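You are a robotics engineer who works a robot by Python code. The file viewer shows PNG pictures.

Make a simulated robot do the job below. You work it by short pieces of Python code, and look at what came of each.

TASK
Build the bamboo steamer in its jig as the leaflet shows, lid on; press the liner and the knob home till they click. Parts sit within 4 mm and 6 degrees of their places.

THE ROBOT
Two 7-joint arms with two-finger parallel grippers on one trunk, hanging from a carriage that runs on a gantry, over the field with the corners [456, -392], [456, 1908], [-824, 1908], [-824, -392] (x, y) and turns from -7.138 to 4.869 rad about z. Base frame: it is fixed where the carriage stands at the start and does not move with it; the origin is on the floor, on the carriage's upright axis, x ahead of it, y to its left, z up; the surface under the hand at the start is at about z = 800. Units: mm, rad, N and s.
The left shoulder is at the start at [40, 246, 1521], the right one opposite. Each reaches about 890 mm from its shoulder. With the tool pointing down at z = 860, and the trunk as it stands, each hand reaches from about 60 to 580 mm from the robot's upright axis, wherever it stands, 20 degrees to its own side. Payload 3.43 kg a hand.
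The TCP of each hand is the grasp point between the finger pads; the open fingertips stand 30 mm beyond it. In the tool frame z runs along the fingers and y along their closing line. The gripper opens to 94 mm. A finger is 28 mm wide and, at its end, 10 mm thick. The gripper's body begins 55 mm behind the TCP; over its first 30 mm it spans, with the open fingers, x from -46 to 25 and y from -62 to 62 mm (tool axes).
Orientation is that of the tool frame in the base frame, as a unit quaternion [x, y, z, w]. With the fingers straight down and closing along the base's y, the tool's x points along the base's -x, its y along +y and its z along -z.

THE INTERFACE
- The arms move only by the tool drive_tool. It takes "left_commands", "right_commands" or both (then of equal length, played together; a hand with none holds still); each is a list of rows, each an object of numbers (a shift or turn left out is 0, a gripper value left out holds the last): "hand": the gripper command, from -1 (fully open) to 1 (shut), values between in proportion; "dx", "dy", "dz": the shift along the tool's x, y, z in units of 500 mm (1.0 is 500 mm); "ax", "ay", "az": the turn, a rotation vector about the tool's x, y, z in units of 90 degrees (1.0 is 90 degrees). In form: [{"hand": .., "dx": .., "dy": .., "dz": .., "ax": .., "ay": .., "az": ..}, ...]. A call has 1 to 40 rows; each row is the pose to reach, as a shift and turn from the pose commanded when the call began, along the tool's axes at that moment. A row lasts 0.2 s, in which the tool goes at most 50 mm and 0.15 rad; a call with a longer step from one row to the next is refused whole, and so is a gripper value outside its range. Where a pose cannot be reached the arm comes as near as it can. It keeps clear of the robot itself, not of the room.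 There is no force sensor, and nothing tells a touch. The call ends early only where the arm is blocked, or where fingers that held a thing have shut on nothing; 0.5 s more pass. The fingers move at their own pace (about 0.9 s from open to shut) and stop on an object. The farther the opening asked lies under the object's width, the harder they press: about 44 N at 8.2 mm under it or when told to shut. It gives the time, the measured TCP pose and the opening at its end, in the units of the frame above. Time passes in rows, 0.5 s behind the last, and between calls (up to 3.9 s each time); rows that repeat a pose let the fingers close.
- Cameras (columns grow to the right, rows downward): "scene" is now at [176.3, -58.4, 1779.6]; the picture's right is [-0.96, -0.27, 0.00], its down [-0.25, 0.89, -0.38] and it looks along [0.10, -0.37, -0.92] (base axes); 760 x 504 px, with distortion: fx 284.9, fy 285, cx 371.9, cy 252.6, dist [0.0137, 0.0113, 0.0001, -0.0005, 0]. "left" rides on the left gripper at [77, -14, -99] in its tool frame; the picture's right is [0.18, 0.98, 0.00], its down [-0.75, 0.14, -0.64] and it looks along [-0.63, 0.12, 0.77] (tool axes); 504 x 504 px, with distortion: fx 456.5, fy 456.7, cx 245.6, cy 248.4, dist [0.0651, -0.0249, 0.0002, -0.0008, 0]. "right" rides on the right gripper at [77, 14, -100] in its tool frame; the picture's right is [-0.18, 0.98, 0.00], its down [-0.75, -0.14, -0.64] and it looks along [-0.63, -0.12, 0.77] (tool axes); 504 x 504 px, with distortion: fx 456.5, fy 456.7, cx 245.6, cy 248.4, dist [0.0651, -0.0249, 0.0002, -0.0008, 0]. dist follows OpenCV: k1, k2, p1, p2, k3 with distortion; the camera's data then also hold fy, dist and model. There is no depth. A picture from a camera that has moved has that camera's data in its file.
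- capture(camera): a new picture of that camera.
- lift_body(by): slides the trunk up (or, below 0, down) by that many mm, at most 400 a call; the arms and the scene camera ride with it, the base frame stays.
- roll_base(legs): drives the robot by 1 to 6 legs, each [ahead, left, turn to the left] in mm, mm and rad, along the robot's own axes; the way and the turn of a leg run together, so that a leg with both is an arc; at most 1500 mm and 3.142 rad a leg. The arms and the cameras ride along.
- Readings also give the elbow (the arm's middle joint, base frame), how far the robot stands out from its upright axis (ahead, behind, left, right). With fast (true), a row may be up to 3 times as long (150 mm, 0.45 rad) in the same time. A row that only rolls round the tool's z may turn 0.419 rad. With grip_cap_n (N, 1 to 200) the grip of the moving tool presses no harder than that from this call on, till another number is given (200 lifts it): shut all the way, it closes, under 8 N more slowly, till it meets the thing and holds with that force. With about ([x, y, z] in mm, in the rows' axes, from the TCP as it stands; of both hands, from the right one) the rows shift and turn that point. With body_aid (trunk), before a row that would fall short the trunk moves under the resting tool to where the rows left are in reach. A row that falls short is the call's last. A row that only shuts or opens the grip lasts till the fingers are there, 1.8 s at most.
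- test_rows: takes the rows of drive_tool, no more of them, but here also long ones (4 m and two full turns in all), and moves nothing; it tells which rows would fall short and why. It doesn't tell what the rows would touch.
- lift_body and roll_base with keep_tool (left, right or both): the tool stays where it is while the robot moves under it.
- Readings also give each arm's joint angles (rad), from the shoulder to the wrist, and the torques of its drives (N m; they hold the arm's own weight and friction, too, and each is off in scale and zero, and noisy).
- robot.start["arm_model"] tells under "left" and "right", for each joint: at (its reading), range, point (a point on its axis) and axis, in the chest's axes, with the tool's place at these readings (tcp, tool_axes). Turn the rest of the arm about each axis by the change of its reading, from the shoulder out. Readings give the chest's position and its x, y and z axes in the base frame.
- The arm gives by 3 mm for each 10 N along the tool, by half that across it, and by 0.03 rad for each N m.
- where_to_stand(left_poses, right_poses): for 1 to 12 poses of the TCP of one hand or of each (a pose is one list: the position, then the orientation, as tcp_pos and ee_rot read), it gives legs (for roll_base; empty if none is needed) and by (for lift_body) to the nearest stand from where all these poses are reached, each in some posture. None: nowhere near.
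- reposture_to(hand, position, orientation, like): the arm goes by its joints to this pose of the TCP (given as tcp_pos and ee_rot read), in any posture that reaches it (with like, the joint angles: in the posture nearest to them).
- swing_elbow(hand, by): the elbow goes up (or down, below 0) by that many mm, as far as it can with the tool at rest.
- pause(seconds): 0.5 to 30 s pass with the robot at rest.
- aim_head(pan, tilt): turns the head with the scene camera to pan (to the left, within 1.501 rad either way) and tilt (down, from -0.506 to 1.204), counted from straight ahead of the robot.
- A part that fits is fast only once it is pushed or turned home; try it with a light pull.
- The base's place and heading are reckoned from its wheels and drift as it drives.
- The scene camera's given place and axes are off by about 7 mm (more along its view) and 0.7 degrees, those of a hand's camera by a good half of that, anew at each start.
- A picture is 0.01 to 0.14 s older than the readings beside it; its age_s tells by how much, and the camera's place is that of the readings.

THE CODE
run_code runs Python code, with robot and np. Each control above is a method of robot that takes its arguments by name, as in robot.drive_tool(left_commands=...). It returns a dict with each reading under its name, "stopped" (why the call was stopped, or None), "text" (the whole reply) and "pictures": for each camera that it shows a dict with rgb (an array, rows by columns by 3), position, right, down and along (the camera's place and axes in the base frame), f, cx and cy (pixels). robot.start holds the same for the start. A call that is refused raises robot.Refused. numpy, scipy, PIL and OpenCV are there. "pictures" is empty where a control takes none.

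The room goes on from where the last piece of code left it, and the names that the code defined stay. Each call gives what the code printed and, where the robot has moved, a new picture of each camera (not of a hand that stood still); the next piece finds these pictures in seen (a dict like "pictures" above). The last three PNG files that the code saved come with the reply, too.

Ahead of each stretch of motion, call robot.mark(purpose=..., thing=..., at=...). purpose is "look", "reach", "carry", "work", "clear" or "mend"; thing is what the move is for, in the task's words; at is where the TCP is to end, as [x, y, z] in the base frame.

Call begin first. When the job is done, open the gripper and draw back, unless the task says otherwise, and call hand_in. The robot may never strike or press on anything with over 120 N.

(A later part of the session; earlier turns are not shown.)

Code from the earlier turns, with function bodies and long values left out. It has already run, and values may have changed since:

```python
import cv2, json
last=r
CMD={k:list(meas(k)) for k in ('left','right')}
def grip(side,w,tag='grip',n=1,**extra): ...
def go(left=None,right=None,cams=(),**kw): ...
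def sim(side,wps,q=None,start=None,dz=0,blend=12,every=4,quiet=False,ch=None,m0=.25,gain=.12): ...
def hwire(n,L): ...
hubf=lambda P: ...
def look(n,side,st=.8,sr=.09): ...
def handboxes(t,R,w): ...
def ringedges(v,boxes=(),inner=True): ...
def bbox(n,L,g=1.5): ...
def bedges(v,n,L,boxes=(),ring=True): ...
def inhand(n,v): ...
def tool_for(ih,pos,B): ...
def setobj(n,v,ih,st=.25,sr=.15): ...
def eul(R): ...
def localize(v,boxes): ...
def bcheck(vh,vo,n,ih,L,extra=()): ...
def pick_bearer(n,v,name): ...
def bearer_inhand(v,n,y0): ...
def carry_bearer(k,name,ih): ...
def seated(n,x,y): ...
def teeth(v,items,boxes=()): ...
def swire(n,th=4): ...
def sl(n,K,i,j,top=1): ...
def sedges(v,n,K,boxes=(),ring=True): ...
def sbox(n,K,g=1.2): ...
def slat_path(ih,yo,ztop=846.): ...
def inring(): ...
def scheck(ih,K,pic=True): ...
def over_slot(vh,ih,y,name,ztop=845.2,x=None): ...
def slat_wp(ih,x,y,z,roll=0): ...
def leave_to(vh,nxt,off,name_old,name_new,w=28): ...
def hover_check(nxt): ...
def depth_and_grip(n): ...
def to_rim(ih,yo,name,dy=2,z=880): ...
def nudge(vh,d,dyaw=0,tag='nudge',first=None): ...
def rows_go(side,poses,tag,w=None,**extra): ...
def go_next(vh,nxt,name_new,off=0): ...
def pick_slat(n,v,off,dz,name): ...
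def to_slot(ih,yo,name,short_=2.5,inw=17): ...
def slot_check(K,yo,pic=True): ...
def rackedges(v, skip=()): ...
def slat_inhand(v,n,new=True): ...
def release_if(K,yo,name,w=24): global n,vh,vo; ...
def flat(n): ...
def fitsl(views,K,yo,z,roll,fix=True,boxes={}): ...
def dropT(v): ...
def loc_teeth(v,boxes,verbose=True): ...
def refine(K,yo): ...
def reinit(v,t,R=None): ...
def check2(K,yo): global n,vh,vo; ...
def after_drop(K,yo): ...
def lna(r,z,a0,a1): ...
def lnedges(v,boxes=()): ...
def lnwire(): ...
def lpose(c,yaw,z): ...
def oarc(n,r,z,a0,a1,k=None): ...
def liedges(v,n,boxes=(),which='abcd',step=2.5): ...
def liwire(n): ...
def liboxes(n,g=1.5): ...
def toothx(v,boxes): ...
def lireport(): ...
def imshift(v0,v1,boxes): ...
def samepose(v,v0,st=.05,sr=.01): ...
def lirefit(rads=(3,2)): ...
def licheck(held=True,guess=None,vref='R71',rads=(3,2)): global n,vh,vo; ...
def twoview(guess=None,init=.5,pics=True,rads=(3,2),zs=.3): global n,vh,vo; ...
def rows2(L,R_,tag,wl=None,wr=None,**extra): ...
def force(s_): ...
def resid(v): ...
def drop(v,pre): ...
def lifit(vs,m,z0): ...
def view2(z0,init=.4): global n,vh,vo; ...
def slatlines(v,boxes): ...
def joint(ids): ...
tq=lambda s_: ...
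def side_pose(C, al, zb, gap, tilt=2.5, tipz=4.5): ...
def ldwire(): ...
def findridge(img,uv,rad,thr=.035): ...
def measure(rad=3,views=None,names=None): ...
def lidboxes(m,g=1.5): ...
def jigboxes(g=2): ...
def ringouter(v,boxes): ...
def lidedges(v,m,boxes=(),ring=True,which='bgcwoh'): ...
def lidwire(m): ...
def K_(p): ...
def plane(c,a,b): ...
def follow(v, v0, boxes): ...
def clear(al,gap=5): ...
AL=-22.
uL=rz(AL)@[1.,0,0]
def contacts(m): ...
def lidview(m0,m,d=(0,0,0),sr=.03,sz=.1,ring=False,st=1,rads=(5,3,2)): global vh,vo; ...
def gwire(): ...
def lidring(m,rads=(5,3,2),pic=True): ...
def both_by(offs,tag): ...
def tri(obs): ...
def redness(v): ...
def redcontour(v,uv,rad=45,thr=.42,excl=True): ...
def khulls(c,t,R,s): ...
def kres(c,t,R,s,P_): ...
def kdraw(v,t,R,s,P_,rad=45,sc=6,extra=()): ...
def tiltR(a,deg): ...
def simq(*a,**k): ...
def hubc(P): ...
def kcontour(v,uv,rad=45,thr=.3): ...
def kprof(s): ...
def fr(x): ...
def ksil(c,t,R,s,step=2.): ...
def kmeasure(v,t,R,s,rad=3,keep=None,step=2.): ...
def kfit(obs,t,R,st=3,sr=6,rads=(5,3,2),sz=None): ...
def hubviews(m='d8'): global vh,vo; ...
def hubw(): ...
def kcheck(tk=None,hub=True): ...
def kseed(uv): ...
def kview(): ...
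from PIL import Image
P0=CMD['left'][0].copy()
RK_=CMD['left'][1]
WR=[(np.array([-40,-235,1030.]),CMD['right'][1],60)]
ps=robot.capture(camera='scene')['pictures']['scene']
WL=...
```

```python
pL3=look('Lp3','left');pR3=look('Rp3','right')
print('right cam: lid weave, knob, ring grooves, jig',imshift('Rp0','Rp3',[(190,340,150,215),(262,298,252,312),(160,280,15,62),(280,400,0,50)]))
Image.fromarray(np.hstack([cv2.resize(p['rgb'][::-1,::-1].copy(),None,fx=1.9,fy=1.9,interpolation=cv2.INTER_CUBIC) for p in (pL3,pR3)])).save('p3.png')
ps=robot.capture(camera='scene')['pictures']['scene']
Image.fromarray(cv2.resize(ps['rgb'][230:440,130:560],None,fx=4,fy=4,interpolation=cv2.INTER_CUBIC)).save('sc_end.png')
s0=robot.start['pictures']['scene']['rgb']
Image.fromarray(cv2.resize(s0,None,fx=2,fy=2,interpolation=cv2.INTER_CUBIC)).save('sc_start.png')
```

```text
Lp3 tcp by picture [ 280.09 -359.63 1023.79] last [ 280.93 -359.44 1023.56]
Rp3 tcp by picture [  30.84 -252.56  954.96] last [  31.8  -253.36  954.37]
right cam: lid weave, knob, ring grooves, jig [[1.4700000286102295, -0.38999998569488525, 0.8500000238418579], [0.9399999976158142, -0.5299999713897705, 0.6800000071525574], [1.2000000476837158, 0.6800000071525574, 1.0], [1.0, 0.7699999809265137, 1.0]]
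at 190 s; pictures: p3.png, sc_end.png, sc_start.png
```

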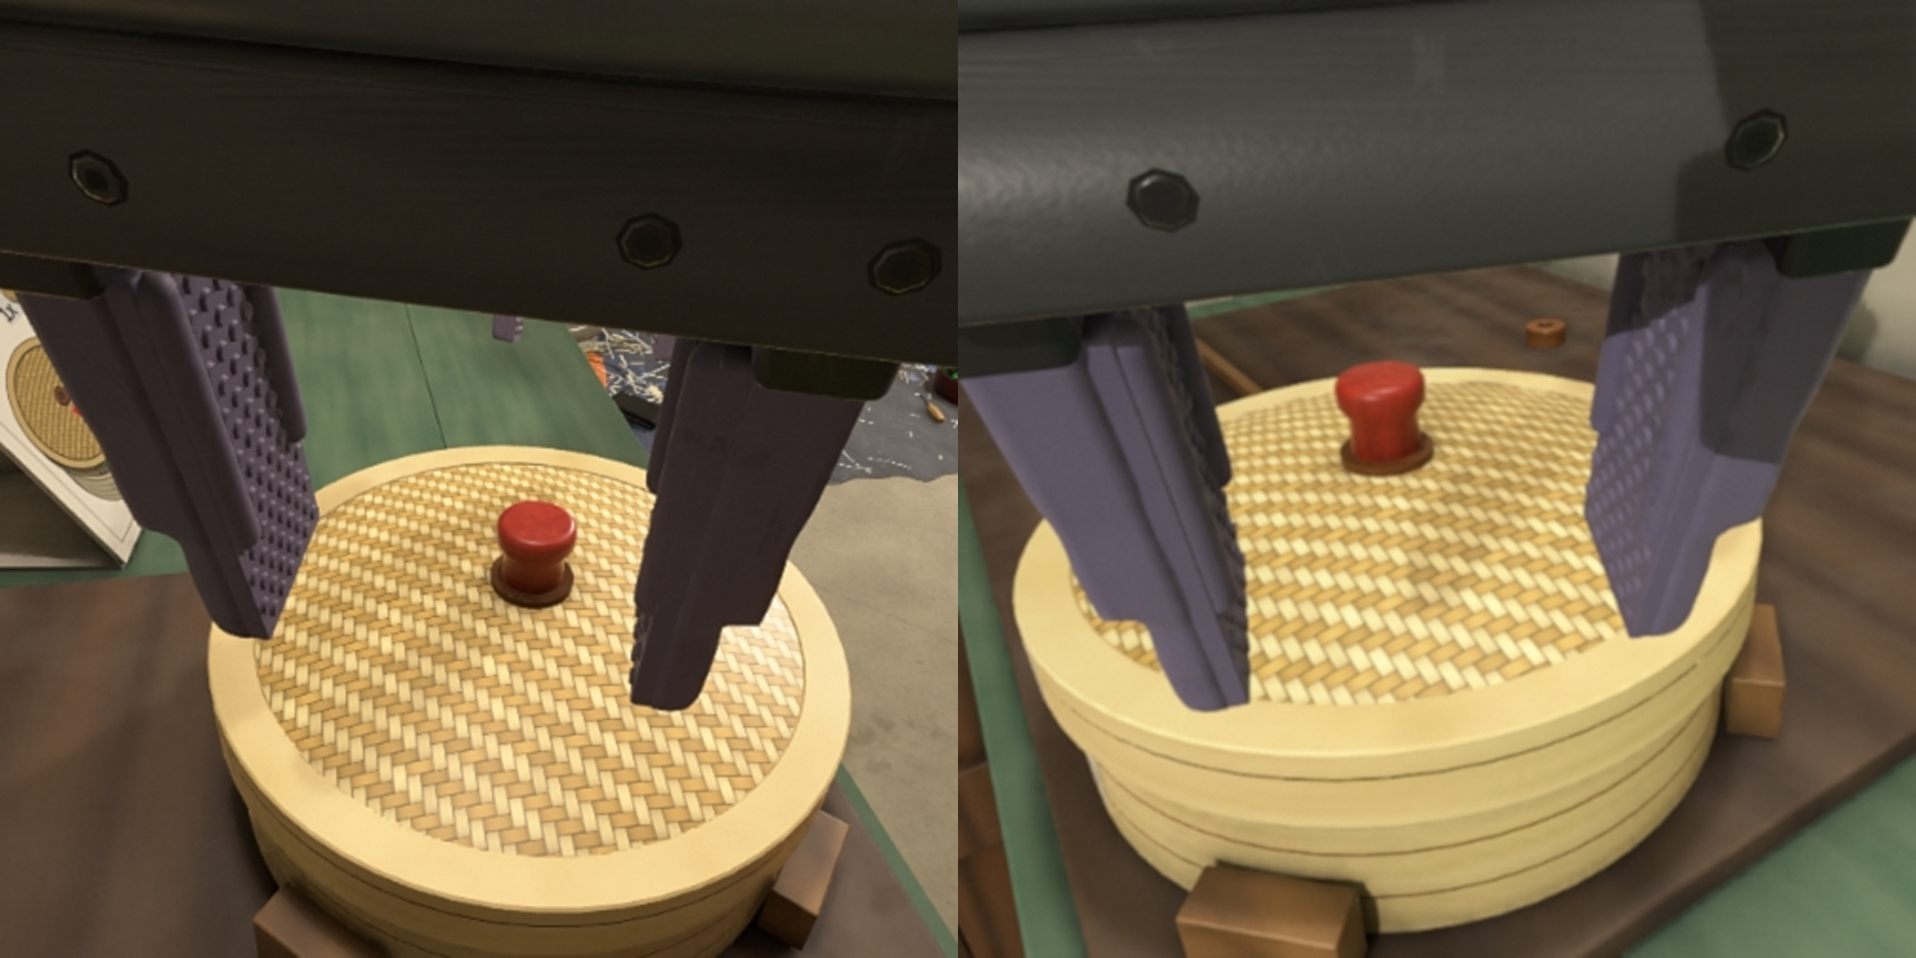

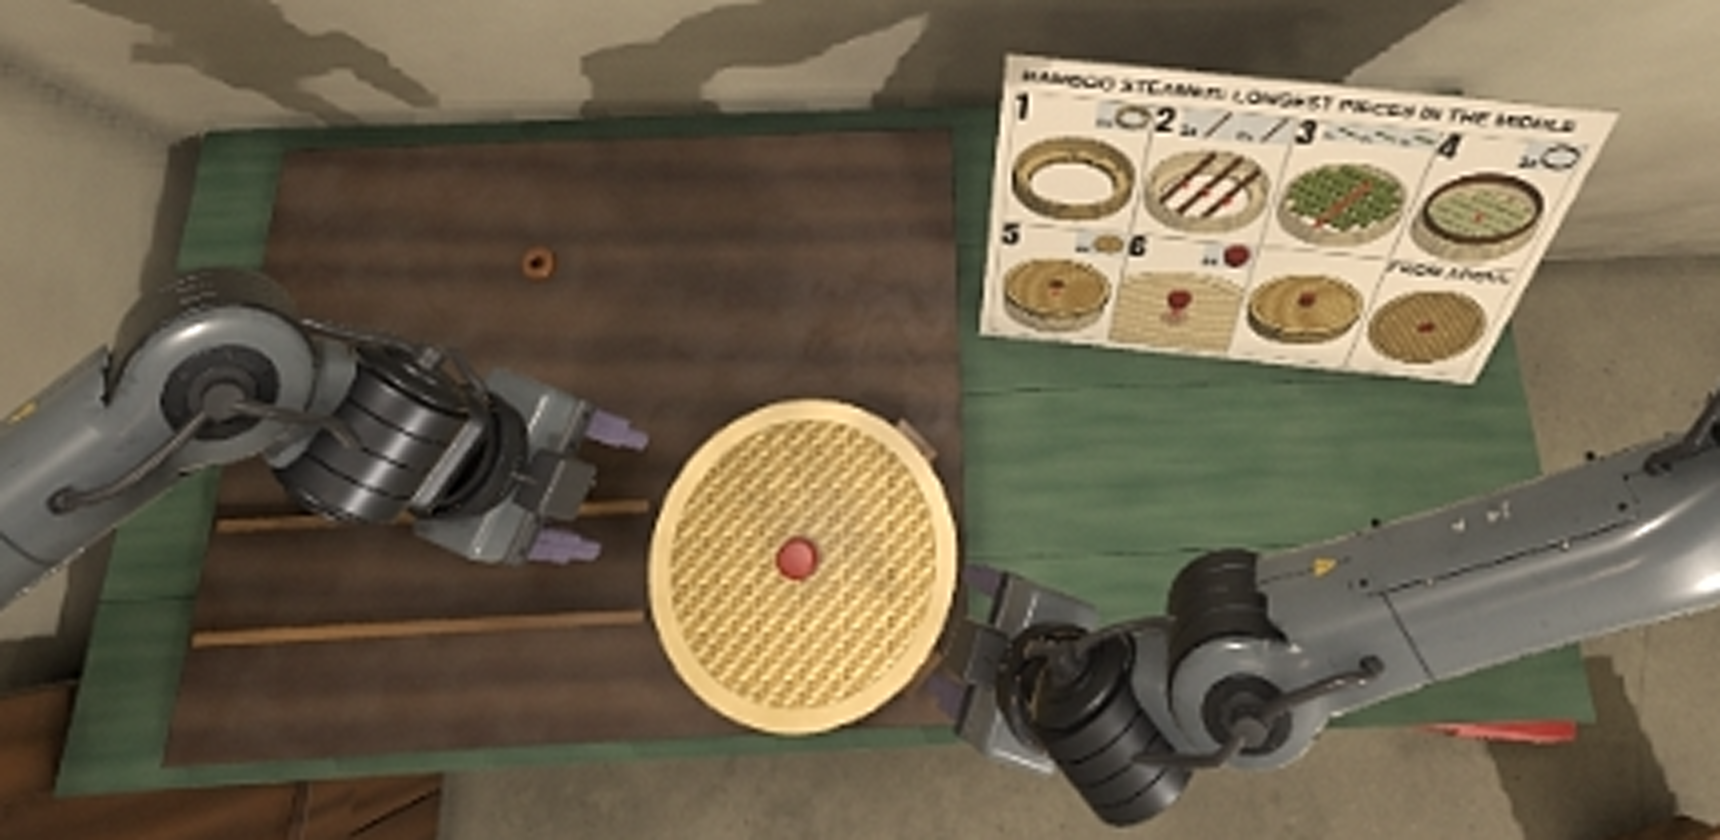

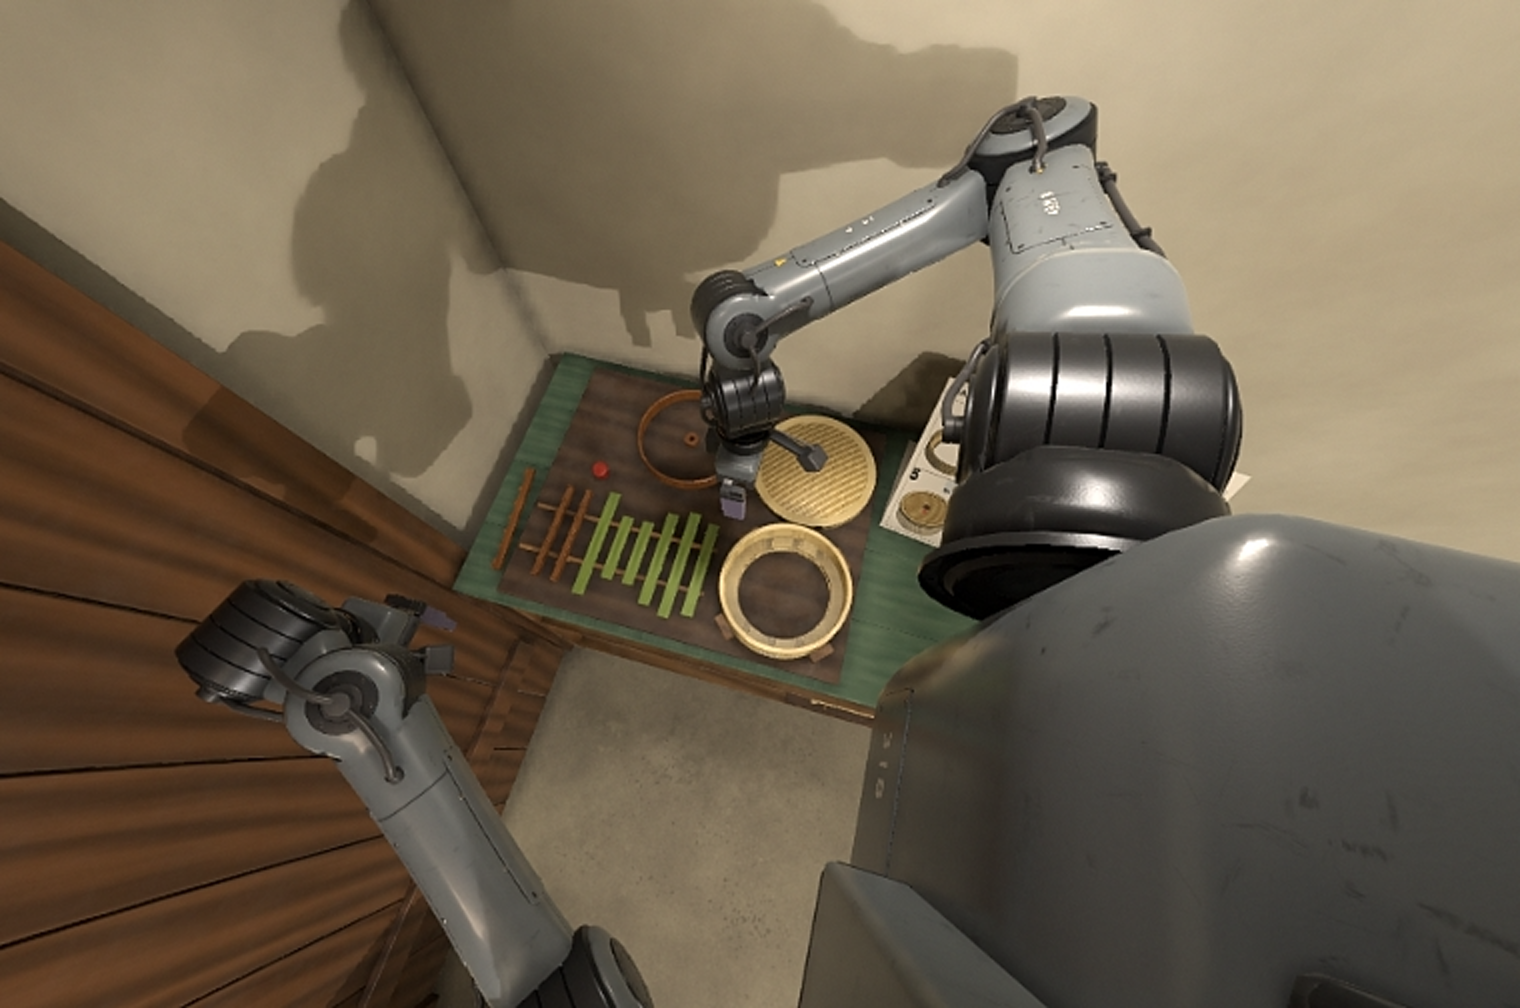

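```python
robot.mark(purpose='clear',thing='the bamboo steamer',at=[float(x) for x in WR[-1][0]])
r=go(right=WR,tag='clear right')
```

```text
right tcp [ -37.9 -234.6 1030.2] err [2.1 0.4 0.2] rot err deg [-0.15  0.07  0.47] w 60.8 
   q [0.792, 0.815, -2.159, 2.264, -0.07, -0.949, 0.867] tau [5.89, 1.89, 1.44, 7.4, 0.48, -0.1, 0.25] elbow [-424.6, -292.1, 1354.2]
t 191.4 chest [56.0, -99.5, 1541.4] stopped None
LOG 109 clear right []
at 191 s; pictures: scene, right
```

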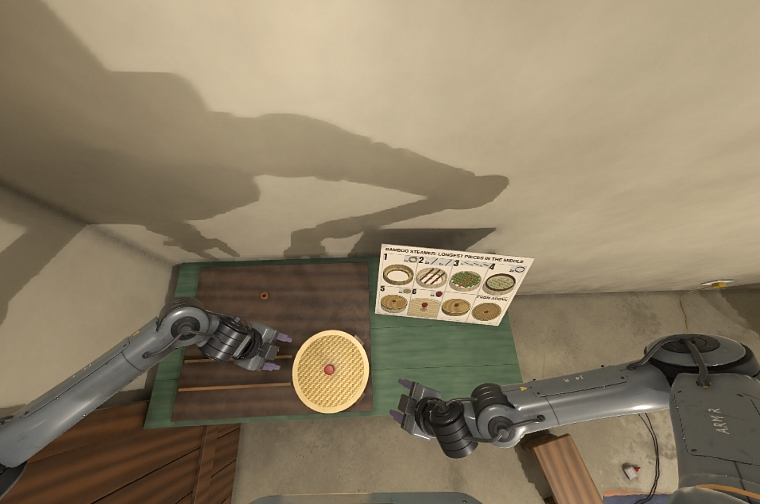

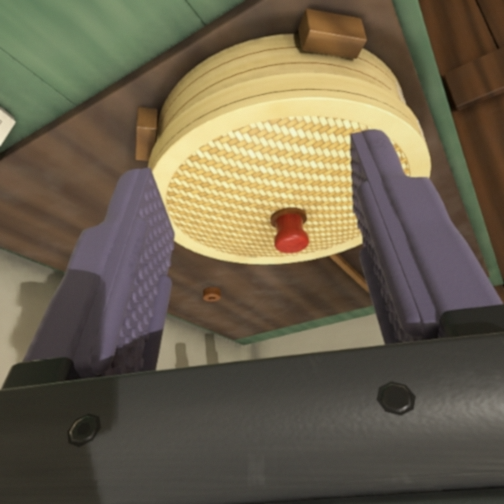

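Request:
hand_in()

```text
Handed in.
```

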